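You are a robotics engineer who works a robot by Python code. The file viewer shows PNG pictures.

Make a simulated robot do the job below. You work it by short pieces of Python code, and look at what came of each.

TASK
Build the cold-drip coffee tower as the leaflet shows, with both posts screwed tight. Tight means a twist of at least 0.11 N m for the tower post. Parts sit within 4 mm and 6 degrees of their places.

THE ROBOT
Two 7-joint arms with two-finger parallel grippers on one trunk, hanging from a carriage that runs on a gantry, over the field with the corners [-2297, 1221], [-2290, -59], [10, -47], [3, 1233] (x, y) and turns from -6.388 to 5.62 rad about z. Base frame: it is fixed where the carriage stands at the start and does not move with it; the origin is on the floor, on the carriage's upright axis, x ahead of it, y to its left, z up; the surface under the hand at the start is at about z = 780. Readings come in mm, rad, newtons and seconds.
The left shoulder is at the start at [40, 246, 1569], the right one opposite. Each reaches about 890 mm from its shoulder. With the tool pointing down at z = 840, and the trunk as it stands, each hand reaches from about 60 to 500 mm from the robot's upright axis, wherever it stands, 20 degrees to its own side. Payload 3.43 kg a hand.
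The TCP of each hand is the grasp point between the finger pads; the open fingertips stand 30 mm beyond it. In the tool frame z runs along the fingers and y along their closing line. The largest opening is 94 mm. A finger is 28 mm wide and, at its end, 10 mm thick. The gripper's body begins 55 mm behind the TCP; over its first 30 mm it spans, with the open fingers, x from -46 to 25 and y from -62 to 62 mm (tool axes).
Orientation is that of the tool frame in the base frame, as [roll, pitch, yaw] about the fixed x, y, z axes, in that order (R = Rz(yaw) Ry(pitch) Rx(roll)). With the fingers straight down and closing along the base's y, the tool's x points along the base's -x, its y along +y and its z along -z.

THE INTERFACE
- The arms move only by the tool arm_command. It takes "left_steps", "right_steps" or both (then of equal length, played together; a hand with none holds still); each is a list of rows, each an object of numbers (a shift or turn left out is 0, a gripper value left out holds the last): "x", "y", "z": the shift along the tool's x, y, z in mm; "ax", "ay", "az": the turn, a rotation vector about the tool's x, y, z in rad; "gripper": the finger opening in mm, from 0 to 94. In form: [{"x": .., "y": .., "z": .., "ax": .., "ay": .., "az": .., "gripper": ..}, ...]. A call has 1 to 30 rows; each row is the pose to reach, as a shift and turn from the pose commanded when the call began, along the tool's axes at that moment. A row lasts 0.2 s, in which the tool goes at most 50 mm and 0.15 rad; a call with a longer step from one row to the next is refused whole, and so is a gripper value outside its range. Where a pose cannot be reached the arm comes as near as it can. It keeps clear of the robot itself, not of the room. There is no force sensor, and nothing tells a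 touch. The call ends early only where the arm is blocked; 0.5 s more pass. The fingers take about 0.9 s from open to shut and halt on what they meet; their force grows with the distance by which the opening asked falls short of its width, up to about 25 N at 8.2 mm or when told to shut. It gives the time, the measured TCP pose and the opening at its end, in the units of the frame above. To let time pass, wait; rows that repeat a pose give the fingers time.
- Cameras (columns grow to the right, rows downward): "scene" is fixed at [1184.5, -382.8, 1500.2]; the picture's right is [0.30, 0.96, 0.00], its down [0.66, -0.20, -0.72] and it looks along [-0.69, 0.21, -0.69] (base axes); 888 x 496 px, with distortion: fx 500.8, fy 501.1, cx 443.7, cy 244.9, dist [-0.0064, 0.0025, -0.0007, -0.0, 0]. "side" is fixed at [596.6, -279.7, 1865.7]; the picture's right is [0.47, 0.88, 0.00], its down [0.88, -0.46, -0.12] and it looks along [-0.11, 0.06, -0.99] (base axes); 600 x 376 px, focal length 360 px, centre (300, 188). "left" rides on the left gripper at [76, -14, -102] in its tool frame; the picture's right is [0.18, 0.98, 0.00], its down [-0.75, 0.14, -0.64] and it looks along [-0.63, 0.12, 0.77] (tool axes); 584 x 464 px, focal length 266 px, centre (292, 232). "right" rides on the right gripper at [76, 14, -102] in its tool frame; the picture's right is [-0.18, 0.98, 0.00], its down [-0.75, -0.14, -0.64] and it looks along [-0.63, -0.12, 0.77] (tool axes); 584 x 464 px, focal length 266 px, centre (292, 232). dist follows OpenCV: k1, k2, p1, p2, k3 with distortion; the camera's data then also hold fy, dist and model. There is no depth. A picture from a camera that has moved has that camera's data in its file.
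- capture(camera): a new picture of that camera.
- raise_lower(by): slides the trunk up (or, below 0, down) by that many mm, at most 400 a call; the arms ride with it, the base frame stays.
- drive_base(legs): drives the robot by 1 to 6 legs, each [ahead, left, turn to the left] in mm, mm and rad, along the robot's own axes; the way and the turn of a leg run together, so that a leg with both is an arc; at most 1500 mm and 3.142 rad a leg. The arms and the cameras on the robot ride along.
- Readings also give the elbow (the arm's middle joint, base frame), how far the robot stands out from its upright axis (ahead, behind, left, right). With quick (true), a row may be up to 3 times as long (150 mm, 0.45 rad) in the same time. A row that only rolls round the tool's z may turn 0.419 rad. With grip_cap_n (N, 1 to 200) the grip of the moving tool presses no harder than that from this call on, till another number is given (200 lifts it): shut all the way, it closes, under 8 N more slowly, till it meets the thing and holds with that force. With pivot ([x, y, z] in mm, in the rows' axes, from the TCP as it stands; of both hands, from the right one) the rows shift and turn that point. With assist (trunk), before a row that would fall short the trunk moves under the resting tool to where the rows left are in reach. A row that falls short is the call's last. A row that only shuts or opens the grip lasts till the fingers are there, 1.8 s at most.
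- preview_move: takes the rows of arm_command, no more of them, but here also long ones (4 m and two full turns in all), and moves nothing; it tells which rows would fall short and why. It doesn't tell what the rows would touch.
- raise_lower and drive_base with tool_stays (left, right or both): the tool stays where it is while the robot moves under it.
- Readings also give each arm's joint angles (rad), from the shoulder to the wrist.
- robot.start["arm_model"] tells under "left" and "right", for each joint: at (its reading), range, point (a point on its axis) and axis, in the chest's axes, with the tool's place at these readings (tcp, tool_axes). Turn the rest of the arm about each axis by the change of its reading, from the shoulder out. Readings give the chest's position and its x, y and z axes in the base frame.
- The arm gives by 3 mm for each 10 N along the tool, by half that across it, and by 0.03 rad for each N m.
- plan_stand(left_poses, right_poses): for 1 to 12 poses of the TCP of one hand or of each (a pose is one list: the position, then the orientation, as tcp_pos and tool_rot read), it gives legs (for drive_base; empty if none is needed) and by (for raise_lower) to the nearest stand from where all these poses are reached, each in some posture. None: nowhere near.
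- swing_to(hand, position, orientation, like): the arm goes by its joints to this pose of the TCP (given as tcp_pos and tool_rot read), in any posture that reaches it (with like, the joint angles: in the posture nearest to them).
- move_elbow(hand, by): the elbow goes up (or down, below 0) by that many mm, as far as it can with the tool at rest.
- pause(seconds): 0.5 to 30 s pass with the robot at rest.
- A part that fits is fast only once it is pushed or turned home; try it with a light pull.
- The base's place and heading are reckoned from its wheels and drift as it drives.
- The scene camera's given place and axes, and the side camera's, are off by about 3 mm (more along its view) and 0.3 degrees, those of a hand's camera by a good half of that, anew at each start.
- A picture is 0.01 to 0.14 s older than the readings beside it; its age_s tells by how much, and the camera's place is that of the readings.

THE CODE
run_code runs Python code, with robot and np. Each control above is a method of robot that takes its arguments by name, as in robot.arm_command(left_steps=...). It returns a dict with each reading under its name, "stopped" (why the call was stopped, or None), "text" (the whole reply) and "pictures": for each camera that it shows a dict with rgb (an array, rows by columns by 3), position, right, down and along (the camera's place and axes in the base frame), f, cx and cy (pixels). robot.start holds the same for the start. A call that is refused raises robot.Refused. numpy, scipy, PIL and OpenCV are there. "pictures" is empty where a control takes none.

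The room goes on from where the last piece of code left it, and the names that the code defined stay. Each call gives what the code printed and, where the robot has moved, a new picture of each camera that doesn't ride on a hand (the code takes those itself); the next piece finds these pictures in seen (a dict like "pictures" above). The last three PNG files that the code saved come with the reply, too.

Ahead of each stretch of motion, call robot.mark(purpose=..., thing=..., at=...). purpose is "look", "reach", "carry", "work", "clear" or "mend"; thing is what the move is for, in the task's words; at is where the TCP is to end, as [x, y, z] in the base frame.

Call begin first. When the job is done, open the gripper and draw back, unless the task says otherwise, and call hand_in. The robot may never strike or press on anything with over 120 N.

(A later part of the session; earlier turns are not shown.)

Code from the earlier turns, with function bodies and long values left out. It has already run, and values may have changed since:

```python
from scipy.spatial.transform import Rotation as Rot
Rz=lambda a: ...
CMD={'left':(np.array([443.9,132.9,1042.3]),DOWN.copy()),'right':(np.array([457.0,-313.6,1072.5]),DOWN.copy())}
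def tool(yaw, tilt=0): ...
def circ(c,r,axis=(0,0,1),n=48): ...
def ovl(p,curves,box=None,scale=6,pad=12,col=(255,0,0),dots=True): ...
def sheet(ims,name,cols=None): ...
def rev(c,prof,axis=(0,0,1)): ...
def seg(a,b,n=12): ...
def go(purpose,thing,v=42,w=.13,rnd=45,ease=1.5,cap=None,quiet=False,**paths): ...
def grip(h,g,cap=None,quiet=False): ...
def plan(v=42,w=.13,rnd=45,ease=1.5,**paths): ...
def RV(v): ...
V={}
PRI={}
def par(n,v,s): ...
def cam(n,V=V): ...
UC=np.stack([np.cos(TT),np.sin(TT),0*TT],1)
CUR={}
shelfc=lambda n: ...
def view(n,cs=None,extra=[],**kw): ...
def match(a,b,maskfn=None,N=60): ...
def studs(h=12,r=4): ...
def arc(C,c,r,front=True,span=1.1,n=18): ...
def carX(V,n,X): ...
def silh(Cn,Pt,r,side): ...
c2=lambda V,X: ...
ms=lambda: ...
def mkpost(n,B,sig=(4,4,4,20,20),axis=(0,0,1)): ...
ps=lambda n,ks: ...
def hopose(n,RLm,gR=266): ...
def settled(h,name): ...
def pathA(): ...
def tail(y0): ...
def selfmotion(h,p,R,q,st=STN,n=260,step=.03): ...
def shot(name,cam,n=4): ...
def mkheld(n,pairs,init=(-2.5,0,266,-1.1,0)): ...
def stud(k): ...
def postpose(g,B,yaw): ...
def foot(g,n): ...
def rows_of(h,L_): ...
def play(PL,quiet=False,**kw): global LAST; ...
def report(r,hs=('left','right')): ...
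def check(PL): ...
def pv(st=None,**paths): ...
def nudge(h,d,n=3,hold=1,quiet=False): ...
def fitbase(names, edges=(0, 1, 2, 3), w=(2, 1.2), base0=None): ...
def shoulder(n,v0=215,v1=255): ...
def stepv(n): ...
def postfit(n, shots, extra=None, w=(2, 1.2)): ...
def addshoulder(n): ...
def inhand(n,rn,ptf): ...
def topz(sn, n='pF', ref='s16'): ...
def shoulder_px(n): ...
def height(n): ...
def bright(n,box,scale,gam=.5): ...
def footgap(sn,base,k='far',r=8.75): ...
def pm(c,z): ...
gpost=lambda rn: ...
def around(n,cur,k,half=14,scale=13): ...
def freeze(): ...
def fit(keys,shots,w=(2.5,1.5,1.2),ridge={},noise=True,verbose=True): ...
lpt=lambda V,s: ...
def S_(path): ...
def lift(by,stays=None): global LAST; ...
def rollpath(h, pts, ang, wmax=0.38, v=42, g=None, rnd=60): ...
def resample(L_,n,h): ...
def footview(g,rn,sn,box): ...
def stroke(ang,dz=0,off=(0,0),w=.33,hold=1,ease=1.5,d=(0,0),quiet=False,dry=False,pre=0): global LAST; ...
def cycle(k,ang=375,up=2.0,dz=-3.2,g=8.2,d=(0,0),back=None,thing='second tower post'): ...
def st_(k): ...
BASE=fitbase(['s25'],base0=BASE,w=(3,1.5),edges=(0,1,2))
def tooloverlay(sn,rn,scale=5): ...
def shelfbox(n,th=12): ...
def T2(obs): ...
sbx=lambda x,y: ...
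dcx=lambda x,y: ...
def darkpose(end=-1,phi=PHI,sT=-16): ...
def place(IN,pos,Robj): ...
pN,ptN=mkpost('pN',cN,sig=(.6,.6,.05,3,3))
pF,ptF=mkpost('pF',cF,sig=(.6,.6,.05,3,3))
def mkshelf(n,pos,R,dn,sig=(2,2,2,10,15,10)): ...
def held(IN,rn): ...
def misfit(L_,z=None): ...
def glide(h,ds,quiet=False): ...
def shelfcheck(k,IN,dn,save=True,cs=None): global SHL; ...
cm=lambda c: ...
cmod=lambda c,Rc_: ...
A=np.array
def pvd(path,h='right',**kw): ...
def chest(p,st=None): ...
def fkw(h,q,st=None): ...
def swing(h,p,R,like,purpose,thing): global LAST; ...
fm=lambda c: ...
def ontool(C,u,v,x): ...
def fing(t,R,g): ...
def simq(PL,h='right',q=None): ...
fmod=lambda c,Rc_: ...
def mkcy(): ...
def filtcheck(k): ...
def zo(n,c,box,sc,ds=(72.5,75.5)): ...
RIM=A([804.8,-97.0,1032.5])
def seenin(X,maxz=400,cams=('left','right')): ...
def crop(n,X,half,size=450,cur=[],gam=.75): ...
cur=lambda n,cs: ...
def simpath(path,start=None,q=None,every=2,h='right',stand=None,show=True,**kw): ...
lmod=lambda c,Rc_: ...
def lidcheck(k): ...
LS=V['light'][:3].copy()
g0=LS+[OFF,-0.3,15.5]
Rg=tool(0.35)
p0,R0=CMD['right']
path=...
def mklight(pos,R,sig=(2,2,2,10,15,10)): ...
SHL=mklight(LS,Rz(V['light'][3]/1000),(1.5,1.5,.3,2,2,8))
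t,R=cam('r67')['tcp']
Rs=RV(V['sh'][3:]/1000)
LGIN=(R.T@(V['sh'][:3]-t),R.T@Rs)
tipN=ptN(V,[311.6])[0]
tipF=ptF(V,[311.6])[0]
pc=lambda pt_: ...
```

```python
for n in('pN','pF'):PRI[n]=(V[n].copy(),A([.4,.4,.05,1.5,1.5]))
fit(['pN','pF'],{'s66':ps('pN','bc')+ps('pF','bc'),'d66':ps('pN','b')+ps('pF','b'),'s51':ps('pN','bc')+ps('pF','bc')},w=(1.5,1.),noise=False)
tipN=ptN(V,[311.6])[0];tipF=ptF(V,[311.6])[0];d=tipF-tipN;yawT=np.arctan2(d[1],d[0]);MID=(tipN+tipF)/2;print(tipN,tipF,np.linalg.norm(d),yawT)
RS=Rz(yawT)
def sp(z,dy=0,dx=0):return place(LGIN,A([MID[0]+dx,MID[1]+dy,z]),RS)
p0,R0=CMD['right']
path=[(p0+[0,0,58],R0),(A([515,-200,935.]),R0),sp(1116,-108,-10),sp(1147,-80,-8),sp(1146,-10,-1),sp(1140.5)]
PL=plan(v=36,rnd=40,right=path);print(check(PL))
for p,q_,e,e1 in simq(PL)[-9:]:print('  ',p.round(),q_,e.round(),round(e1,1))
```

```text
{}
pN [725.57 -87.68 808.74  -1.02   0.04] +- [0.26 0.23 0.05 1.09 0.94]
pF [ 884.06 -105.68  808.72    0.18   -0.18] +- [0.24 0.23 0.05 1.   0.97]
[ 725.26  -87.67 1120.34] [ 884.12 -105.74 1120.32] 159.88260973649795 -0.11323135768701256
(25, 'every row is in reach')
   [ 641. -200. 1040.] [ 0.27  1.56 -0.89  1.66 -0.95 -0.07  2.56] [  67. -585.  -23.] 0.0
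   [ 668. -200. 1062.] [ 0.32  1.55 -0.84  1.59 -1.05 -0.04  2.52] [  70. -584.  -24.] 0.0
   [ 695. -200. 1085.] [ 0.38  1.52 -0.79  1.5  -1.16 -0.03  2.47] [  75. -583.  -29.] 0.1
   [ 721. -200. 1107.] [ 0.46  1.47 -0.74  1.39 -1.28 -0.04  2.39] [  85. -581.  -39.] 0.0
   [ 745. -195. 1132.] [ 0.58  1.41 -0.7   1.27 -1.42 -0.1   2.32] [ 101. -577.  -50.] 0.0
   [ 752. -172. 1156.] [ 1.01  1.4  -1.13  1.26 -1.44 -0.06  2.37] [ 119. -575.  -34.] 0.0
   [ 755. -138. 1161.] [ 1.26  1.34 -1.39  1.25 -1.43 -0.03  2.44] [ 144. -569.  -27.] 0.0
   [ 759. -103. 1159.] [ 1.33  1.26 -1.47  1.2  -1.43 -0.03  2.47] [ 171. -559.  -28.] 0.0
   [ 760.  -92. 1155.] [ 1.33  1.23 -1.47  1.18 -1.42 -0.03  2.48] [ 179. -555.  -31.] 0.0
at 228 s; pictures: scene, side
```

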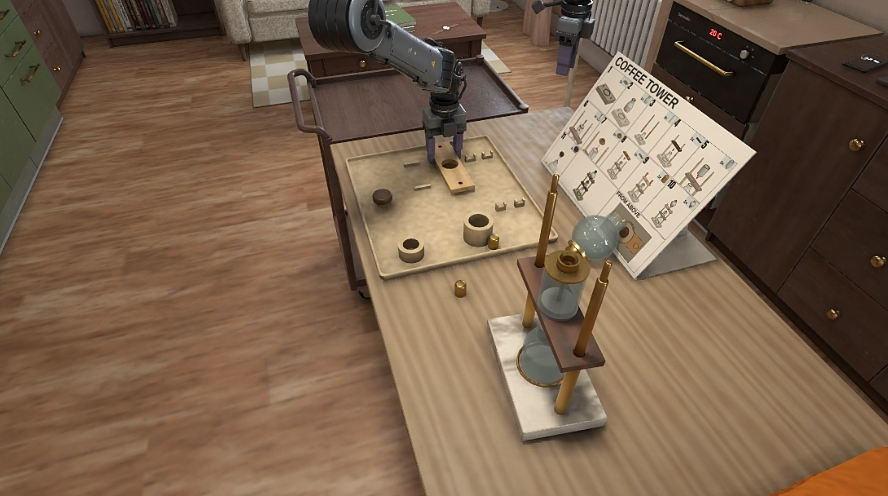

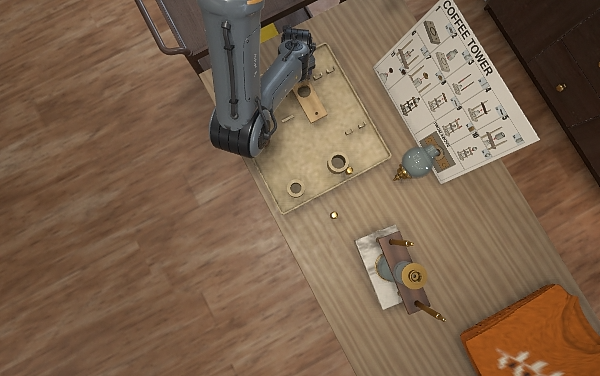

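```python
go('carry','light shelf',v=38,rnd=40,right=[(p0+[0,0,58],R0),(A([515,-200,935.]),R0),sp(1112,-112,-12),sp(1147,-66,-7)])
def lightcheck(k,save=True,sig=(2,2,2,6,15,6),hand=['shcn','sh1','shLa','shLb','she3'],sc=['sh2','shFb','she1','shFa'],posts=False):
    global SHL,LGIN
    settled('right','r'+k);shot('s'+k,'scene');shot('d'+k,'side')
    par('nr'+k,np.zeros(6),[1,1,1,.5,.5,.5]);SHL=mklight(*held(LGIN,'r'+k),sig)
    fit('sh',{'r'+k:hand+(ps('pN',posts) if posts else []),'s'+k:sc},w=(3,2,1.2,1))
    t,R=cam('r'+k)['tcp'];Rs=RV(V['sh'][3:]/1000);IN=(R.T@(V['sh'][:3]-t),R.T@Rs)
    print('in hand',IN[0],'turned by',Rot.from_matrix(IN[1]@LGIN[1].T).as_rotvec()*1000,'n',V['nr'+k])
    print('post - hole, hole bottom z\n',misfit(SHL))
    if save:sheet([view('r'+k,hand+ps('pN','bc'),box=(170,0,420,290),scale=3),view('s'+k,sc+['shc']+ps('pF','c'),scale=870)],'c.png')
    return IN
IN=lightcheck('68')
```

```text
right tcp [ 752.4 -160.7 1162. ] err [-0.34 -2.73  0.36] rot [ 4.  0. -3.] grip 57.1 q [ 1.09  1.39 -1.18  1.27 -1.46 -0.06  2.4 ] chest 1493.7 t 233.4
r68 tcp [ 752.96 -160.52 1162.52] err [ 0.22 -2.56  0.88] rot [ 2.99 -0.3  -3.02]
{'r68:shLb': (16, 0.48)}
sh [ 796.75 -165.58 1148.4     2.51   -1.11 -116.98] +- [0.53 0.35 0.58 4.05 2.82 1.25]
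in hand [-45.23   0.31  15.04] turned by [ 0.43 -0.93  0.8 ] n [-1.23 -0.06  0.71 -0.02 -0.07  0.08]
post - hole, hole bottom z
 [[   7.95   68.56 1136.33]
 [   7.91   69.17 1136.48]]
at 233 s; pictures: scene, side, c.png
```

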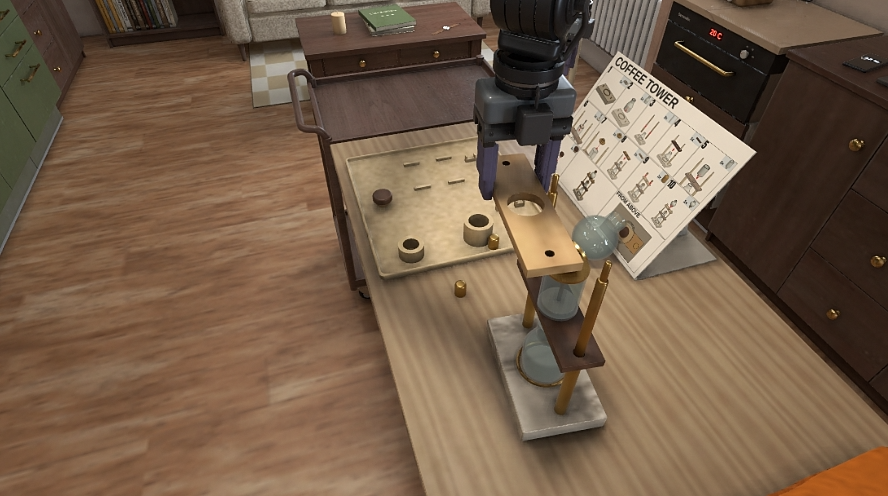

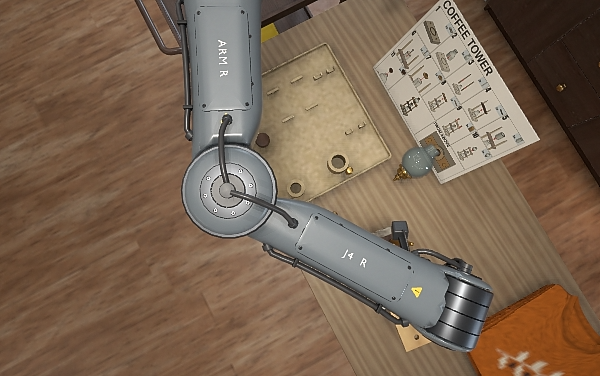

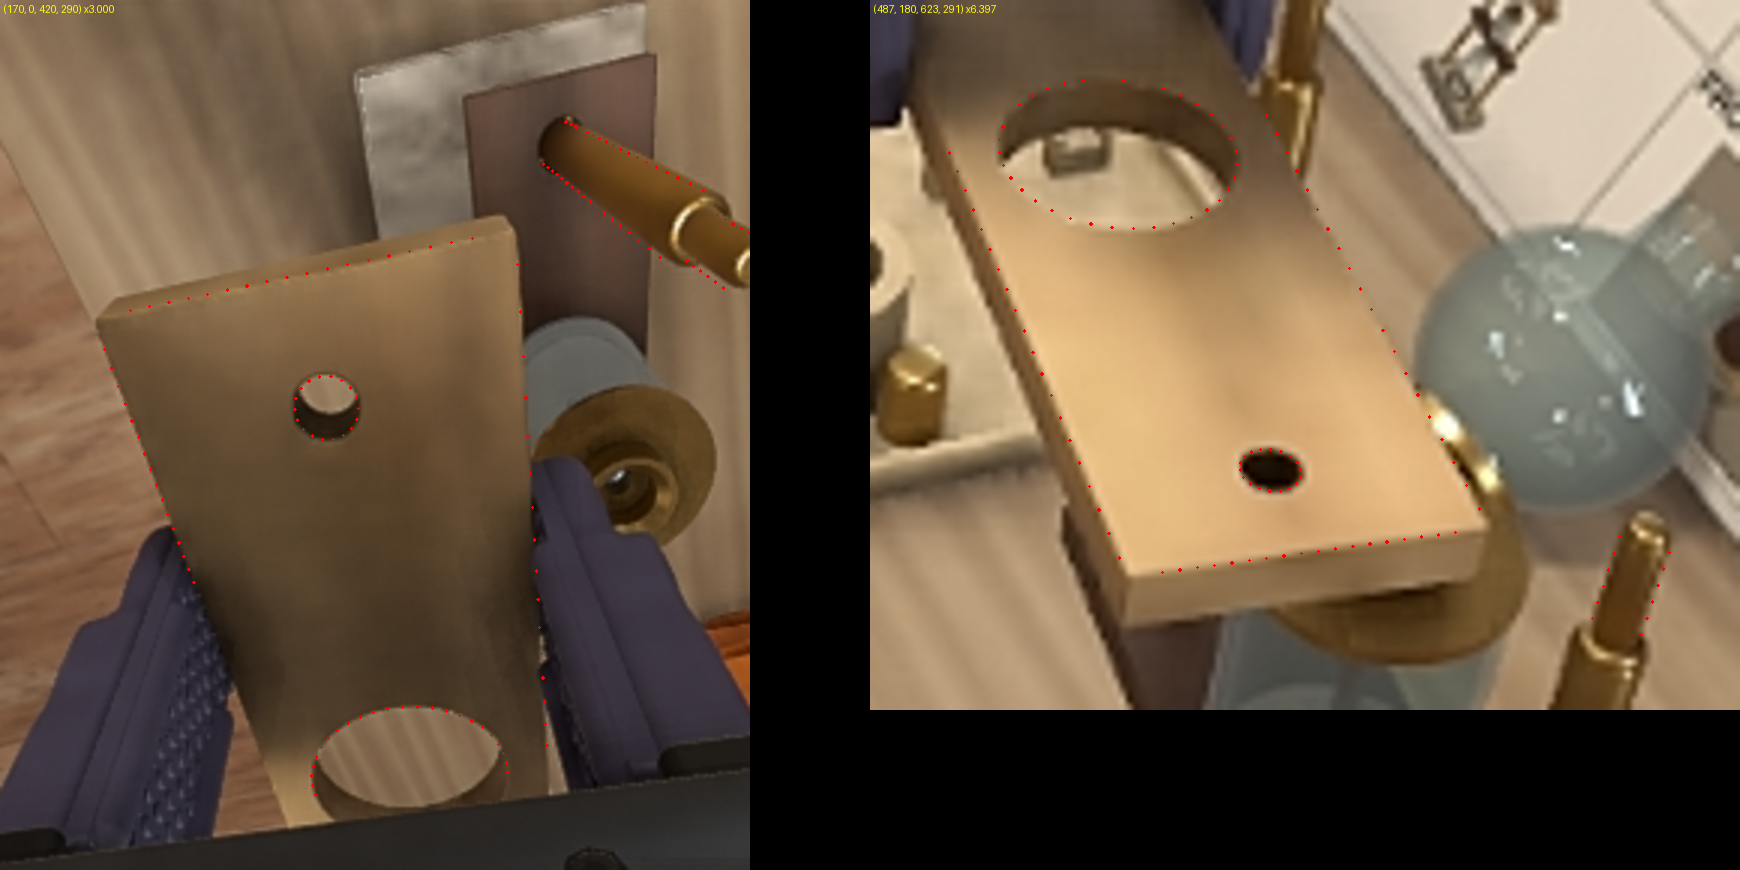

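```python
LGIN=IN
go('carry','light shelf',v=22,rnd=10,right=[sp(1145,-8,0),sp(1138,0.5,0.8)])
IN=lightcheck('69',sc=['sh2','shFb','she1','shFa','shc'])
sheet([view('r69',['sh1'],extra=[circ(tipN,4.1,n=24),circ(tipN+[0,0,2.3],2.2,n=12),circ(SHL(V,[-80,0,-12])[0],4.7,n=16)],box=(250,40,310,160),scale=7.2),view('s69',['sh2','shFb','she1','shFa','shc']+ps('pF','bc'),box=(510,180,650,320),scale=6.2)],'c.png')
```

```text
right tcp [ 760.   -92.7 1152.2] err [-0.46 -1.36 -0.67] rot [ 1. -0. -5.] grip 57.1 q [ 1.25  1.23 -1.35  1.17 -1.45 -0.07  2.46] chest 1495.8 t 234.8
r69 tcp [ 760.27  -93.25 1153.12] err [-0.19 -1.91  0.26] rot [ 0.42 -0.69 -4.36]
{'r69:sh1': (17, 0.59), 'r69:shLb': (15, 0.63), 'r69:she3': (16, 0.45)}
sh [ 804.03  -98.76 1138.6    -2.32   -2.98 -115.26] +- [0.49 0.42 0.52 3.68 2.21 1.26]
in hand [-45.46   0.38  15.21] turned by [ 2.64 -2.4  -2.37] n [-1.5  -0.5   0.48  0.01 -0.08 -0.03]
post - hole, hole bottom z
 [[   0.68    1.9  1126.35]
 [   0.61    2.24 1126.85]]
at 235 s; pictures: scene, side, c.png
```

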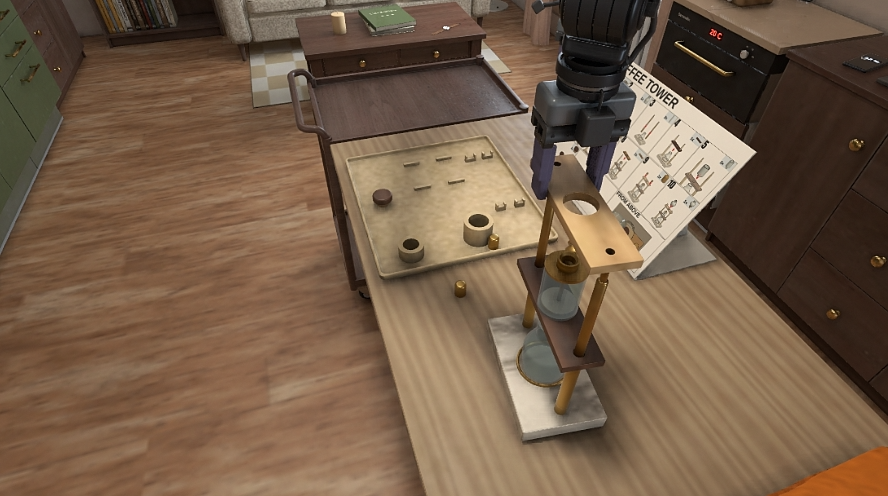

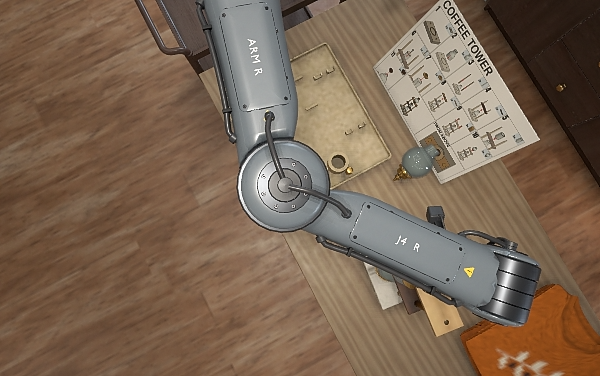

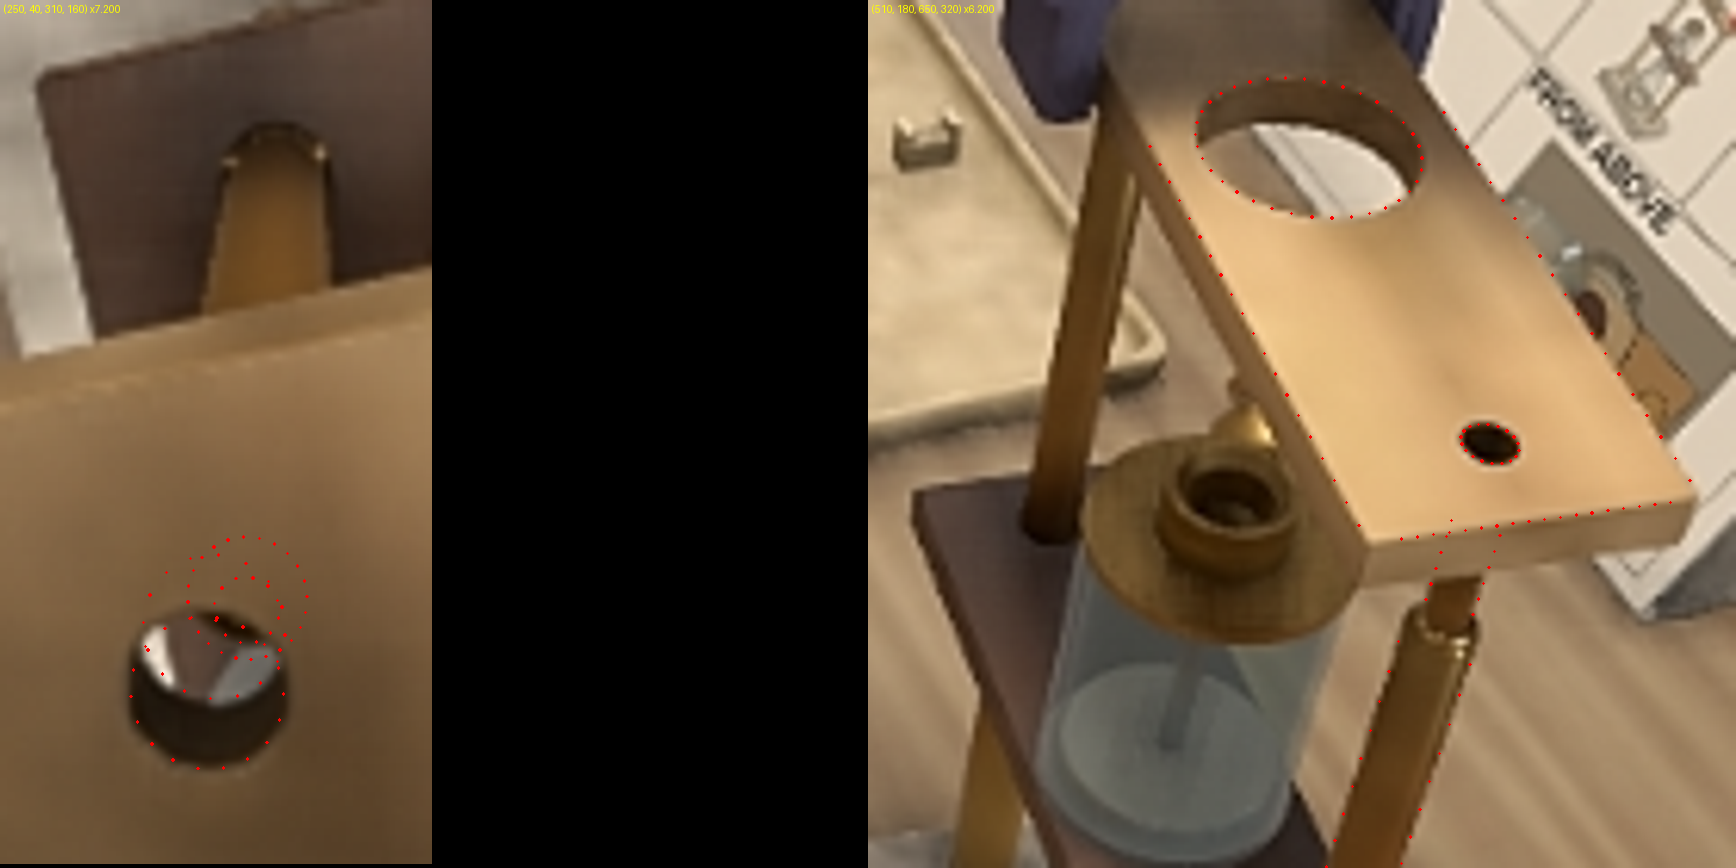

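```python
glide('right',[(0.1,1.0,-0.8),(0.2,1.7,-2.0),(0.2,1.7,-2.6)])
def holeview(k):
    C=cam('r'+k);C=dict(C);C['rgb']=(255*(C['rgb']/255.)**.6).astype(np.uint8)
    return ovl(C,[circ(tipN,4.1,n=24),circ(SHL(V,[-80,0,-12])[0],4.7,n=16),circ(SHL(V,[-80,0,0])[0],4.7,n=16)],box=(260,112,300,152),scale=21.5)
IN=lightcheck('70',save=False,sc=['sh2','shFb','she1','shFa','shc'])
sheet([holeview('70'),view('s70',['sh2','shFb','she1','shFa']+ps('pF','bc'),box=(575,235,650,310),scale=11.5)],'c.png')
```

```text
right tcp [ 761.   -90.1 1149.8] err [ 0.34 -0.46 -0.47] rot [ 3. -1. -4.] grip 57.1 q [ 1.24  1.22 -1.35  1.16 -1.44 -0.07  2.46] chest 1495.8 t 235.7
r70 tcp [ 760.77  -90.26 1149.71] err [ 0.11 -0.62 -0.56] rot [ 1.15 -0.63 -4.32]
{'r70:sh1': (17, 0.63), 'r70:shLb': (16, 0.6)}
sh [ 804.21  -95.8  1135.81   -0.5    -3.44 -115.62] +- [0.49 0.42 0.52 3.69 2.23 1.25]
in hand [-45.42   0.37  15.1 ] turned by [ 1.53 -2.89 -1.94] n [-1.77 -0.53  1.    0.02 -0.08 -0.01]
post - hole, hole bottom z
 [[   0.49   -1.1  1123.53]
 [   0.42   -0.71 1124.08]]
at 236 s; pictures: scene, side, c.png
```

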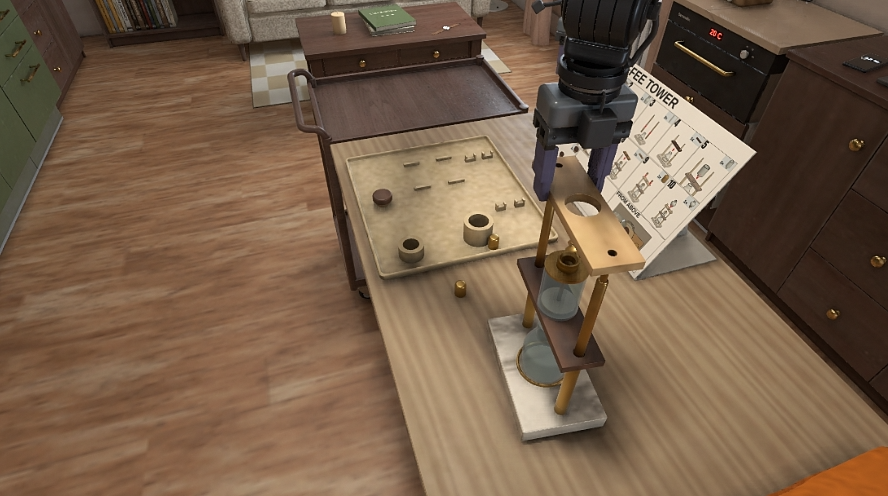

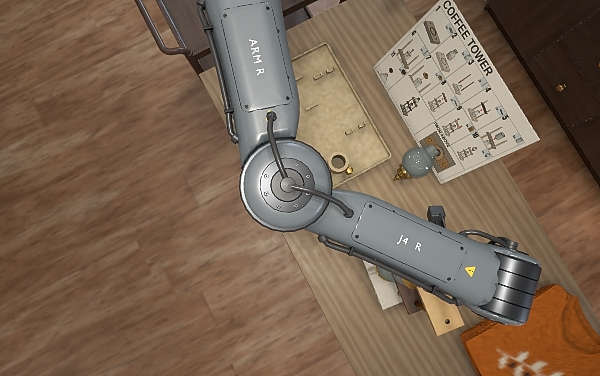

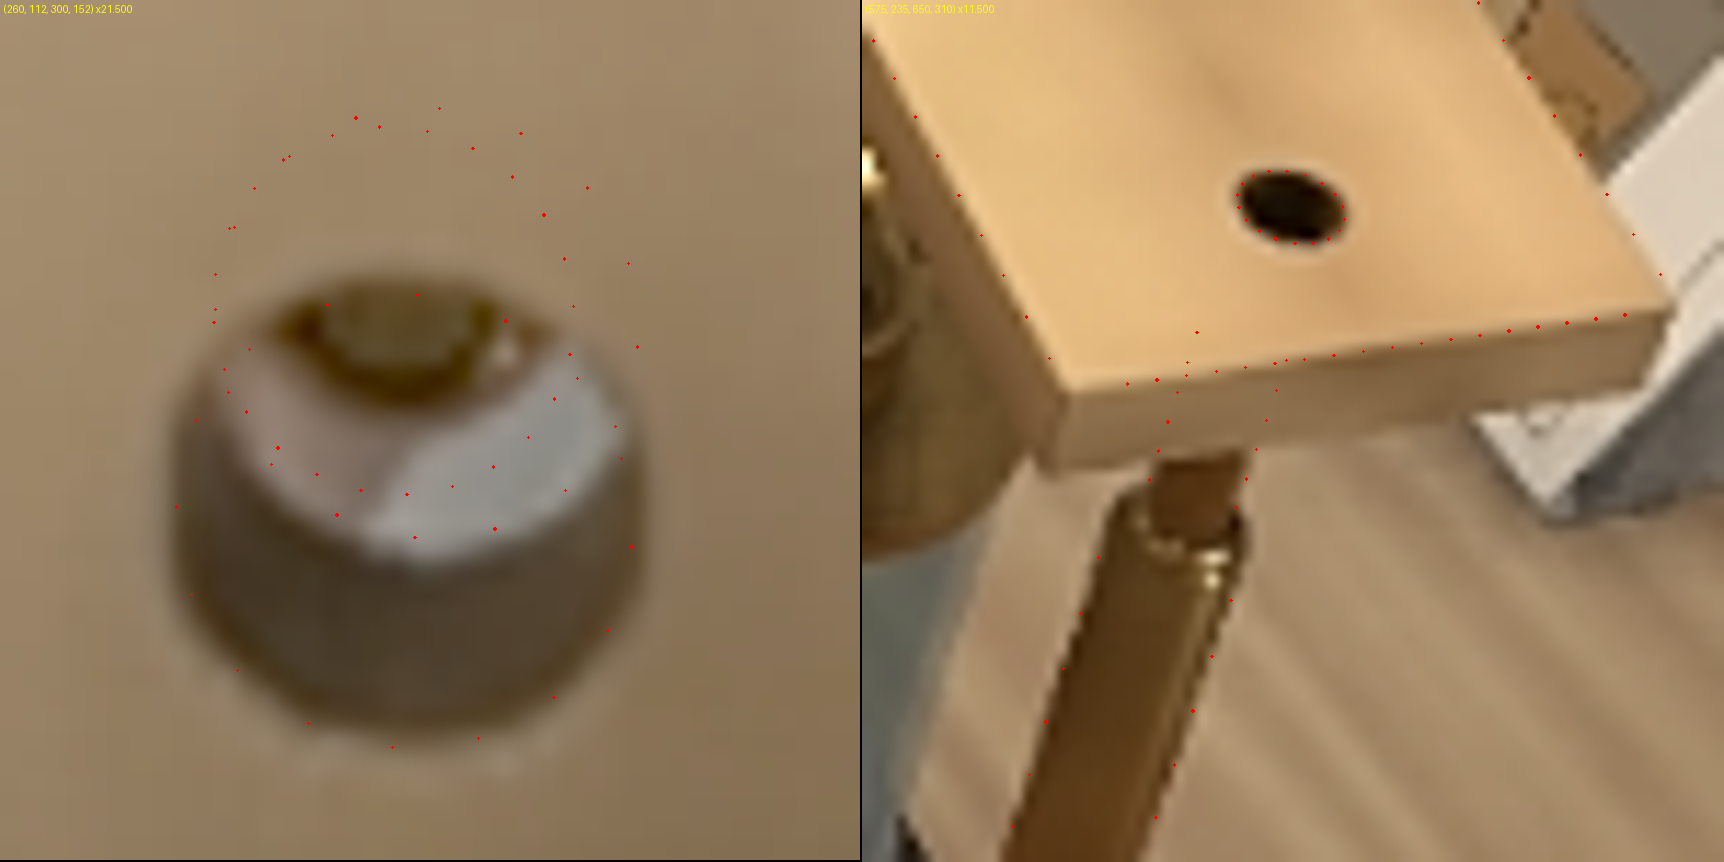

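```python
robot.mark(purpose='carry',thing='light shelf',at=[760.,-91.,1119.])
glide('right',[(0,-0.2,-2),(0,-0.3,-4.5),(0,-0.3,-7.5),(0,-0.3,-11),(0,-0.3,-14)])
IN=lightcheck('71',save=False,sc=['shFb','she1','shFa','shc'],hand=['shcn','shLa','shLb','she3'])
print('base',fitbase(['s71'],base0=BASE,edges=(0,1,2)))
sheet([holeview('71'),view('s71',['sh2','shFb','she1','shFa']+ps('pF','bc'),box=(575,235,650,310),scale=11.5)],'c.png')
```

```text
right tcp [ 759.7  -90.8 1136.9] err [-0.96 -0.86  0.63] rot [ 3. -1. -5.] grip 57.1 q [ 1.22  1.22 -1.36  1.15 -1.41 -0.07  2.45] chest 1495.8 t 237.1
r71 tcp [ 760.28  -91.63 1136.32] err [-0.38 -1.69  0.05] rot [ 2.38  0.28 -3.84]
{'r71:shLb': (16, 0.59)}
sh [ 804.34  -96.74 1122.      0.9    -0.78 -117.02] +- [0.49 0.41 0.54 3.93 2.36 1.33]
in hand [-45.34   0.3   15.05] turned by [ 1.42 -1.19 -0.02] n [-1.05 -0.08  0.59  0.02 -0.1   0.04]
post - hole, hole bottom z
 [[   0.37   -0.28 1109.94]
 [   0.31    0.33 1110.06]]
base [ 803.88  -96.56  808.73 -108.6 ]
at 237 s; pictures: scene, side, c.png
```

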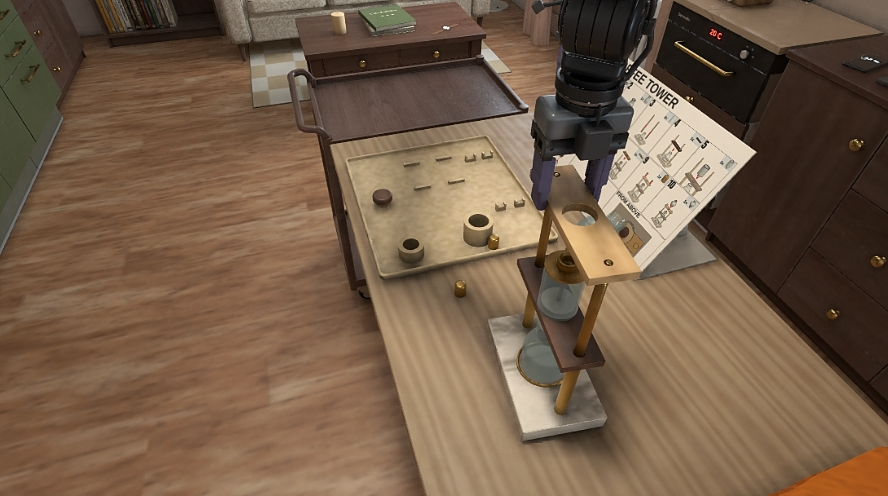

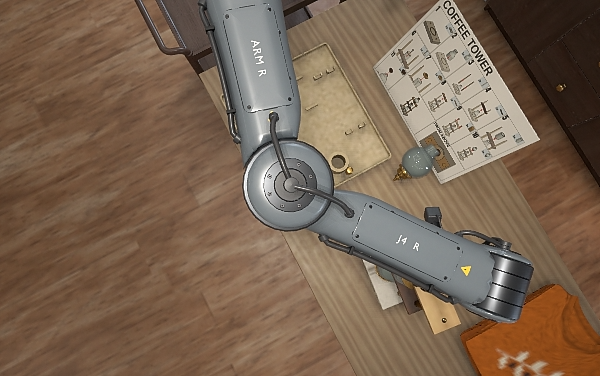

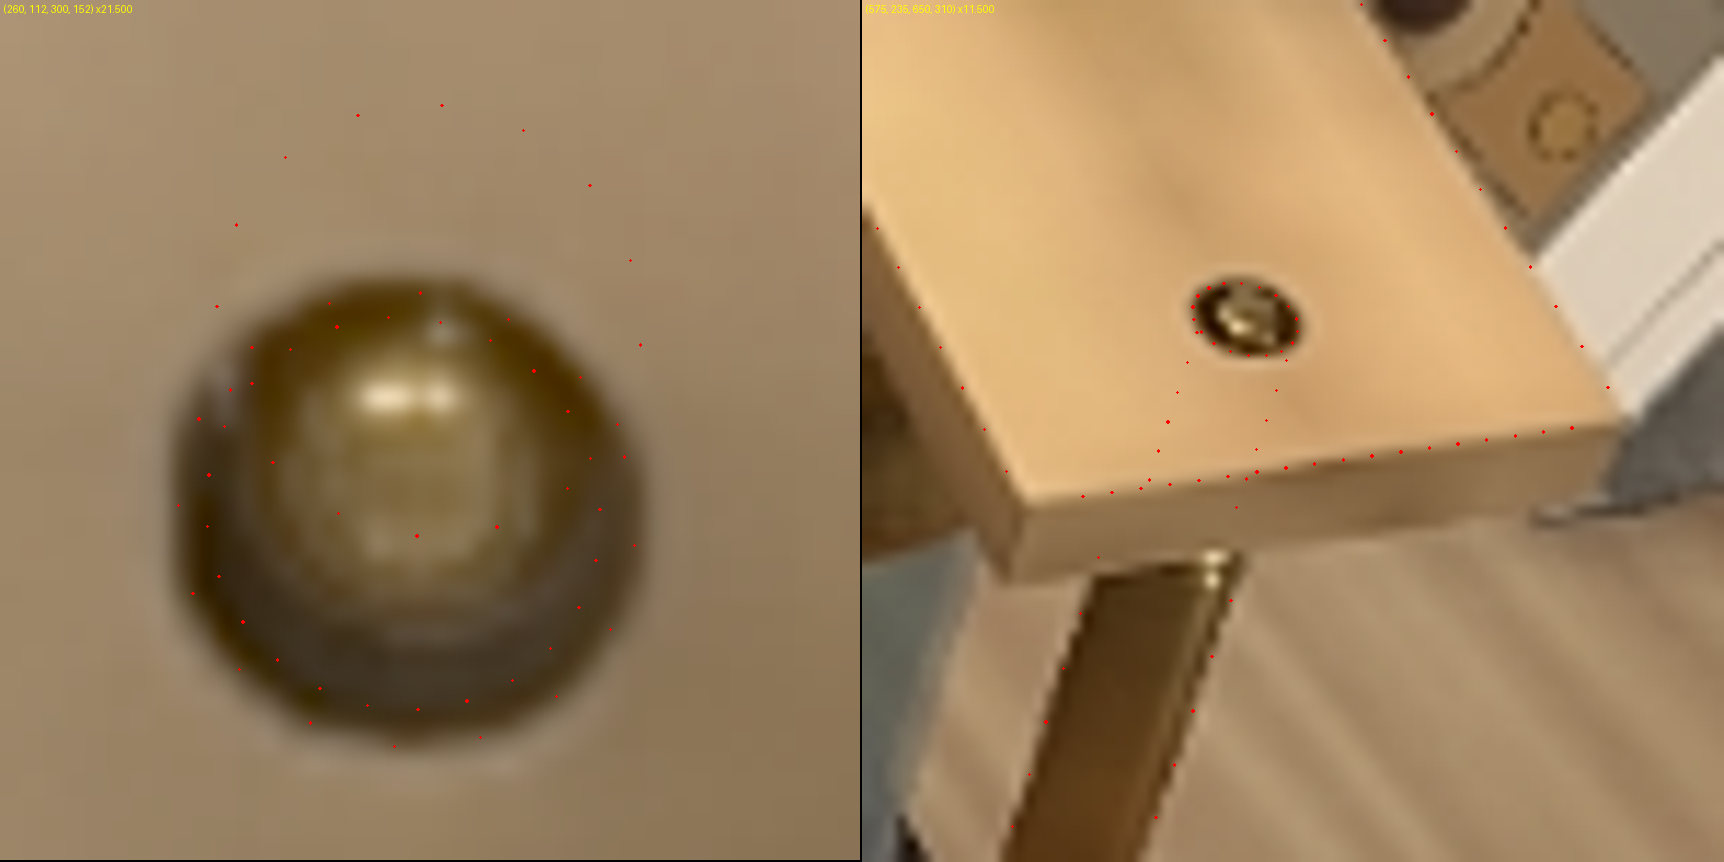

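```python
glide('right',[(0,0,-3),(0,0,-7),(0,0,-11),(0,0,-14.5),(0,0,-17),(0,0,-19)])
IN=lightcheck('72',save=False,sc=['shFb','she1','shFa','shc'],hand=['shcn','shLa','shLb','she3'])
print('base',fitbase(['s72'],base0=BASE,edges=(0,1,2)))
sheet([view('r72',['shcn','shLa','shLb','she3'],box=(170,0,420,290),scale=3),view('s72',['shFb','she1','shFa','shc']+ps('pF','bc'),box=(520,170,660,330),scale=5.4)],'c.png')
```

```text
right tcp [ 761.   -91.  1121.3] err [ 0.34 -1.06  4.03] rot [ 1. -0. -4.] grip 57.1 q [ 1.19  1.2  -1.36  1.13 -1.38 -0.06  2.45] chest 1496.1 t 238.4
r72 tcp [ 761.12  -90.66 1121.48] err [ 0.46 -0.72  4.21] rot [ 0.76  0.42 -3.74]
{'r72:shLb': (15, 0.78), 'r72:she3': (16, 0.45)}
sh [ 804.85  -96.35 1106.86   -2.04   -1.17 -115.31] +- [0.49 0.41 0.55 4.   2.5  1.37]
in hand [-45.66   0.31  15.35] turned by [ 2.7  -1.69 -1.67] n [-1.71 -0.62  0.58  0.03 -0.1  -0.  ]
post - hole, hole bottom z
 [[  -0.11   -0.51 1094.76]
 [  -0.21   -0.17 1094.96]]
base [ 803.84  -96.52  808.73 -109.1 ]
at 238 s; pictures: scene, side, c.png
```

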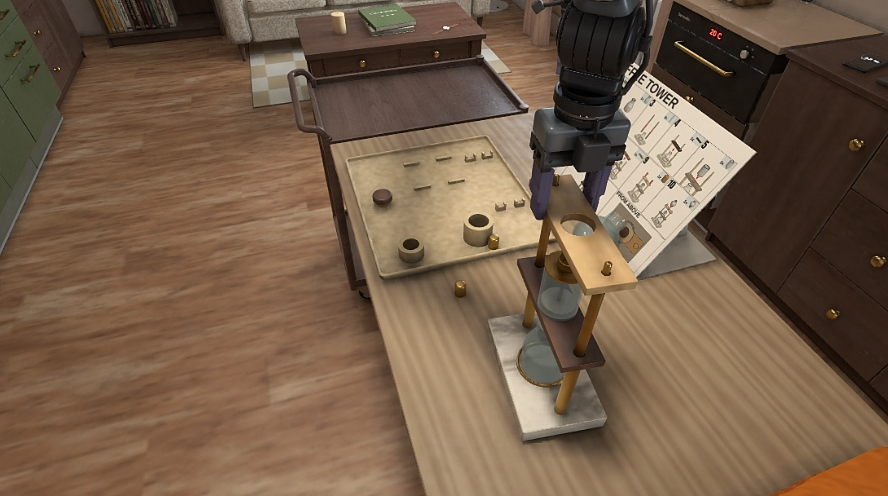

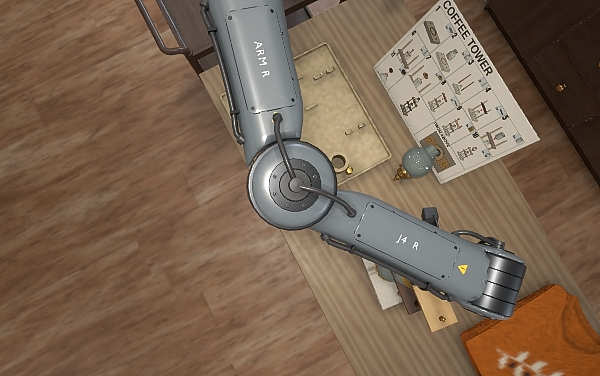

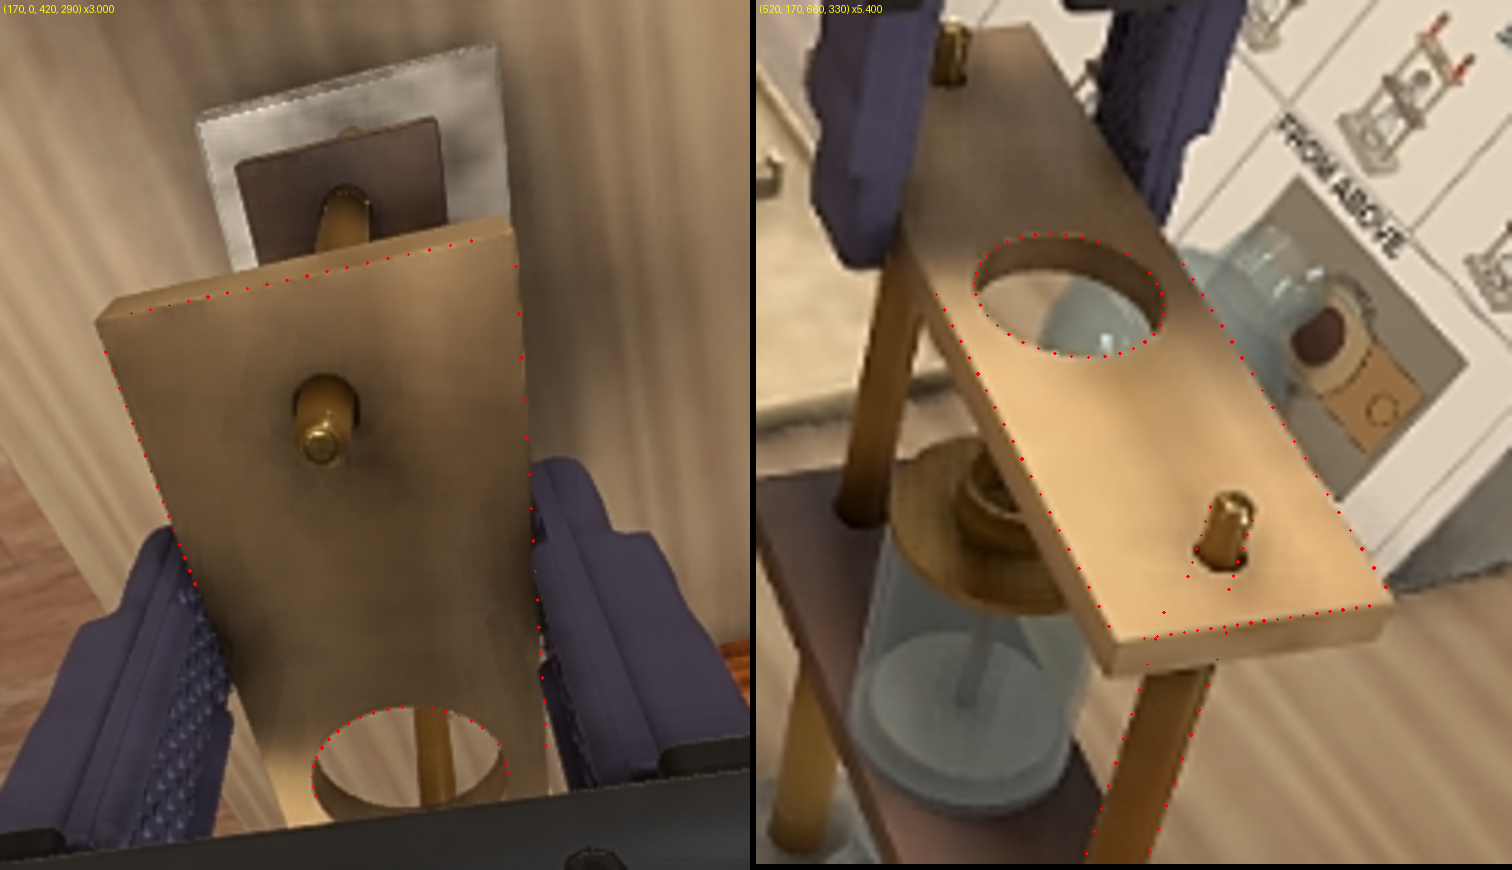

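```python
TOP=A([804.8,-96.5,1106.9])
K1=A([603,-166,795.]);K2=A([507,-63,800.])
a=seenin(K1,330);b=seenin(K2,330);print(a);print(b)
a=sorted(a,key=lambda x:x[1])[:4];b=sorted(b,key=lambda x:x[1])[:4]
sheet([crop(x[0],K1,28,320) for x in a]+[crop(n,K1,28,320) for n in('s66','d66')]+[crop(x[0],K2,40,320) for x in b]+[crop(n,K2,40,320) for n in('s66','d66')],'c.png',6)
```

```text
[('r43', 295, [257.0, 203.0]), ('r44', 249, [245.0, 233.0]), ('r45', 248, [246.0, 234.0])]
[('r2', 280, [322.0, 145.0]), ('r3', 280, [321.0, 145.0]), ('r11', 282, [534.0, 45.0]), ('r12', 283, [533.0, 46.0]), ('r43', 255, [385.0, 157.0]), ('r44', 209, [401.0, 182.0]), ('r45', 207, [403.0, 183.0])]
at 238 s; pictures: c.png
```

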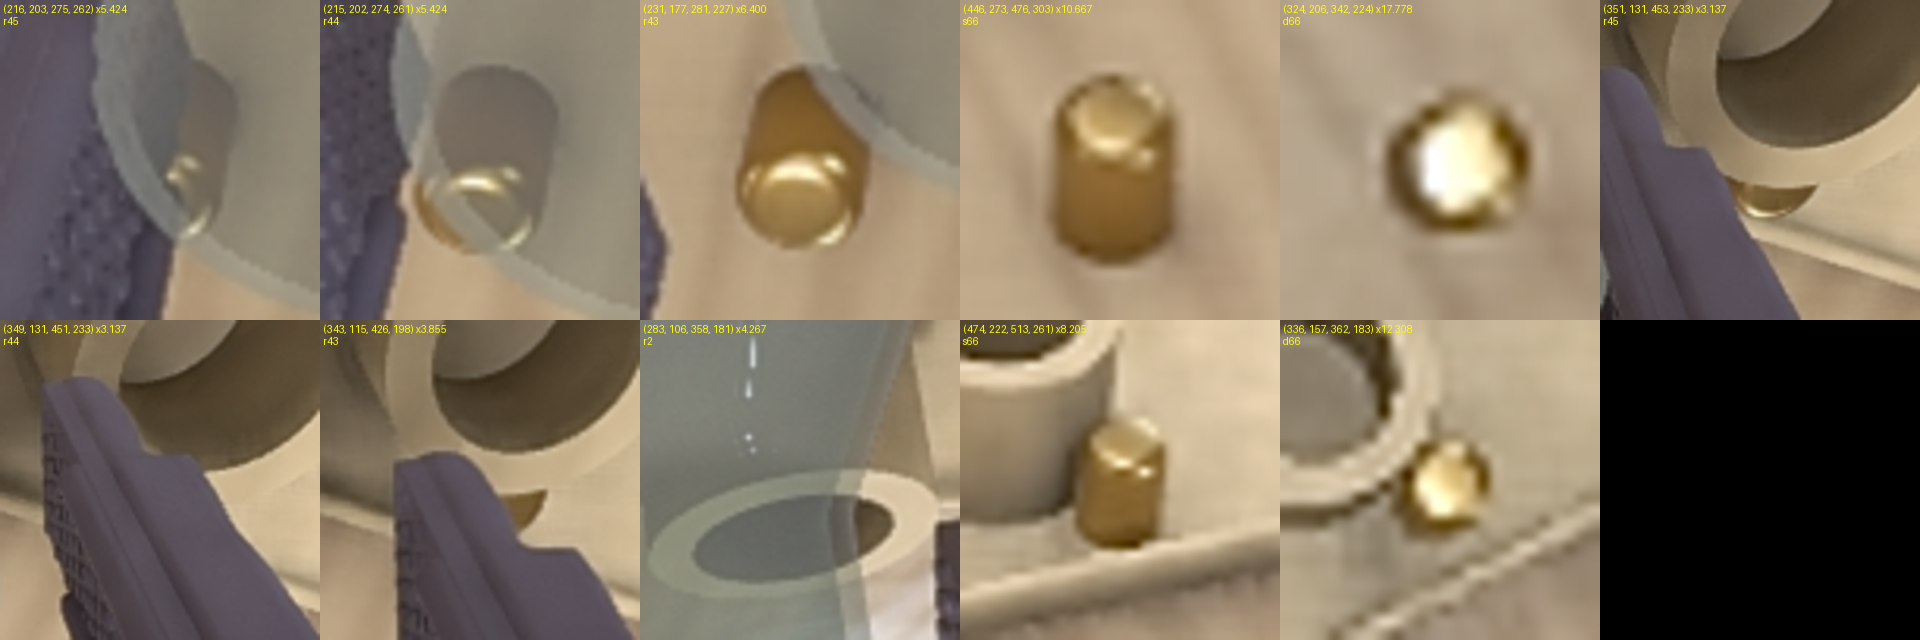

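```python
par('kd',[11.,25.,8.],[1.5,3,1.5])
def mkcap(n,B,sig=(4,4,.7)):
    par(n,B,sig)
    for s,k in((1,'l'),(-1,'r')):CUR[n+k]=(lambda V,C,s=s:silh(C,seg(V[n][:3]+[0,0,2],V[n][:3]+[0,0,V['kd'][1]-5],8),V['kd'][0],s),[n,'kd'])
    CUR[n+'b']=(lambda V,C:arc(C,V[n][:3],V['kd'][0],True,1.3,14),[n,'kd'])
    CUR[n+'t']=(lambda V,C:arc(C,V[n][:3]+[0,0,V['kd'][1]],V['kd'][2],False,.7,8),[n,'kd'])
    CUR[n+'s']=(lambda V,C:arc(C,V[n][:3]+[0,0,V['kd'][1]-3],V['kd'][0],False,1.5,14),[n,'kd'])
    CUR[n+'o']=(lambda V,C:V[n][:3]+[0,0,V['kd'][1]-6]+UC*V['kd'][0],[n,'kd'])
mkcap('k1',[603,-166,783]);mkcap('k2',[507,-63,786.2])
fit(['k1','k2','kd'],{'r43':['k1l','k1r','k1t'],'r44':['k1b'],'s66':['k1l','k1r','k1b','k1t','k2l','k2r','k2b'],'d66':['k1o','k2o'],'s51':['k1l','k1r','k1b','k1t','k2l','k2r','k2b']},w=(2.5,1.5,1.),noise=False)
km=lambda c,ax=(0,0,1):rev(c,[(0,V['kd'][0]),(V['kd'][1]-3,V['kd'][0]),(V['kd'][1],V['kd'][2])],ax)
km2=lambda n:[x[::3] for x in km(V[n][:3])]
sheet([crop(n,V['k1']+[0,0,12],25,440,km2('k1')) for n in('r43','r44','s66','d66')]+[crop(n,V['k2']+[0,0,12],35,440,km2('k2')+[circ(V['rb'][:3],30.06),circ(np.r_[V['rb'][:2],786.2],30.06)]) for n in('r11','r45','s66','d66')],'c.png',4)
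print(V['k2'][:2]-V['rb'][:2],np.linalg.norm(V['k2'][:2]-V['rb'][:2]))
```

```text
{}
k1 [ 601.77 -166.16  781.37] +- [0.11 0.07 0.22]
k2 [505.16 -63.01 785.85] +- [0.47 0.25 0.52]
kd [10.91 28.19  8.01] +- [0.06 1.13 0.84]
[35.3  21.28] 41.22099615387714
at 238 s; pictures: c.png
```

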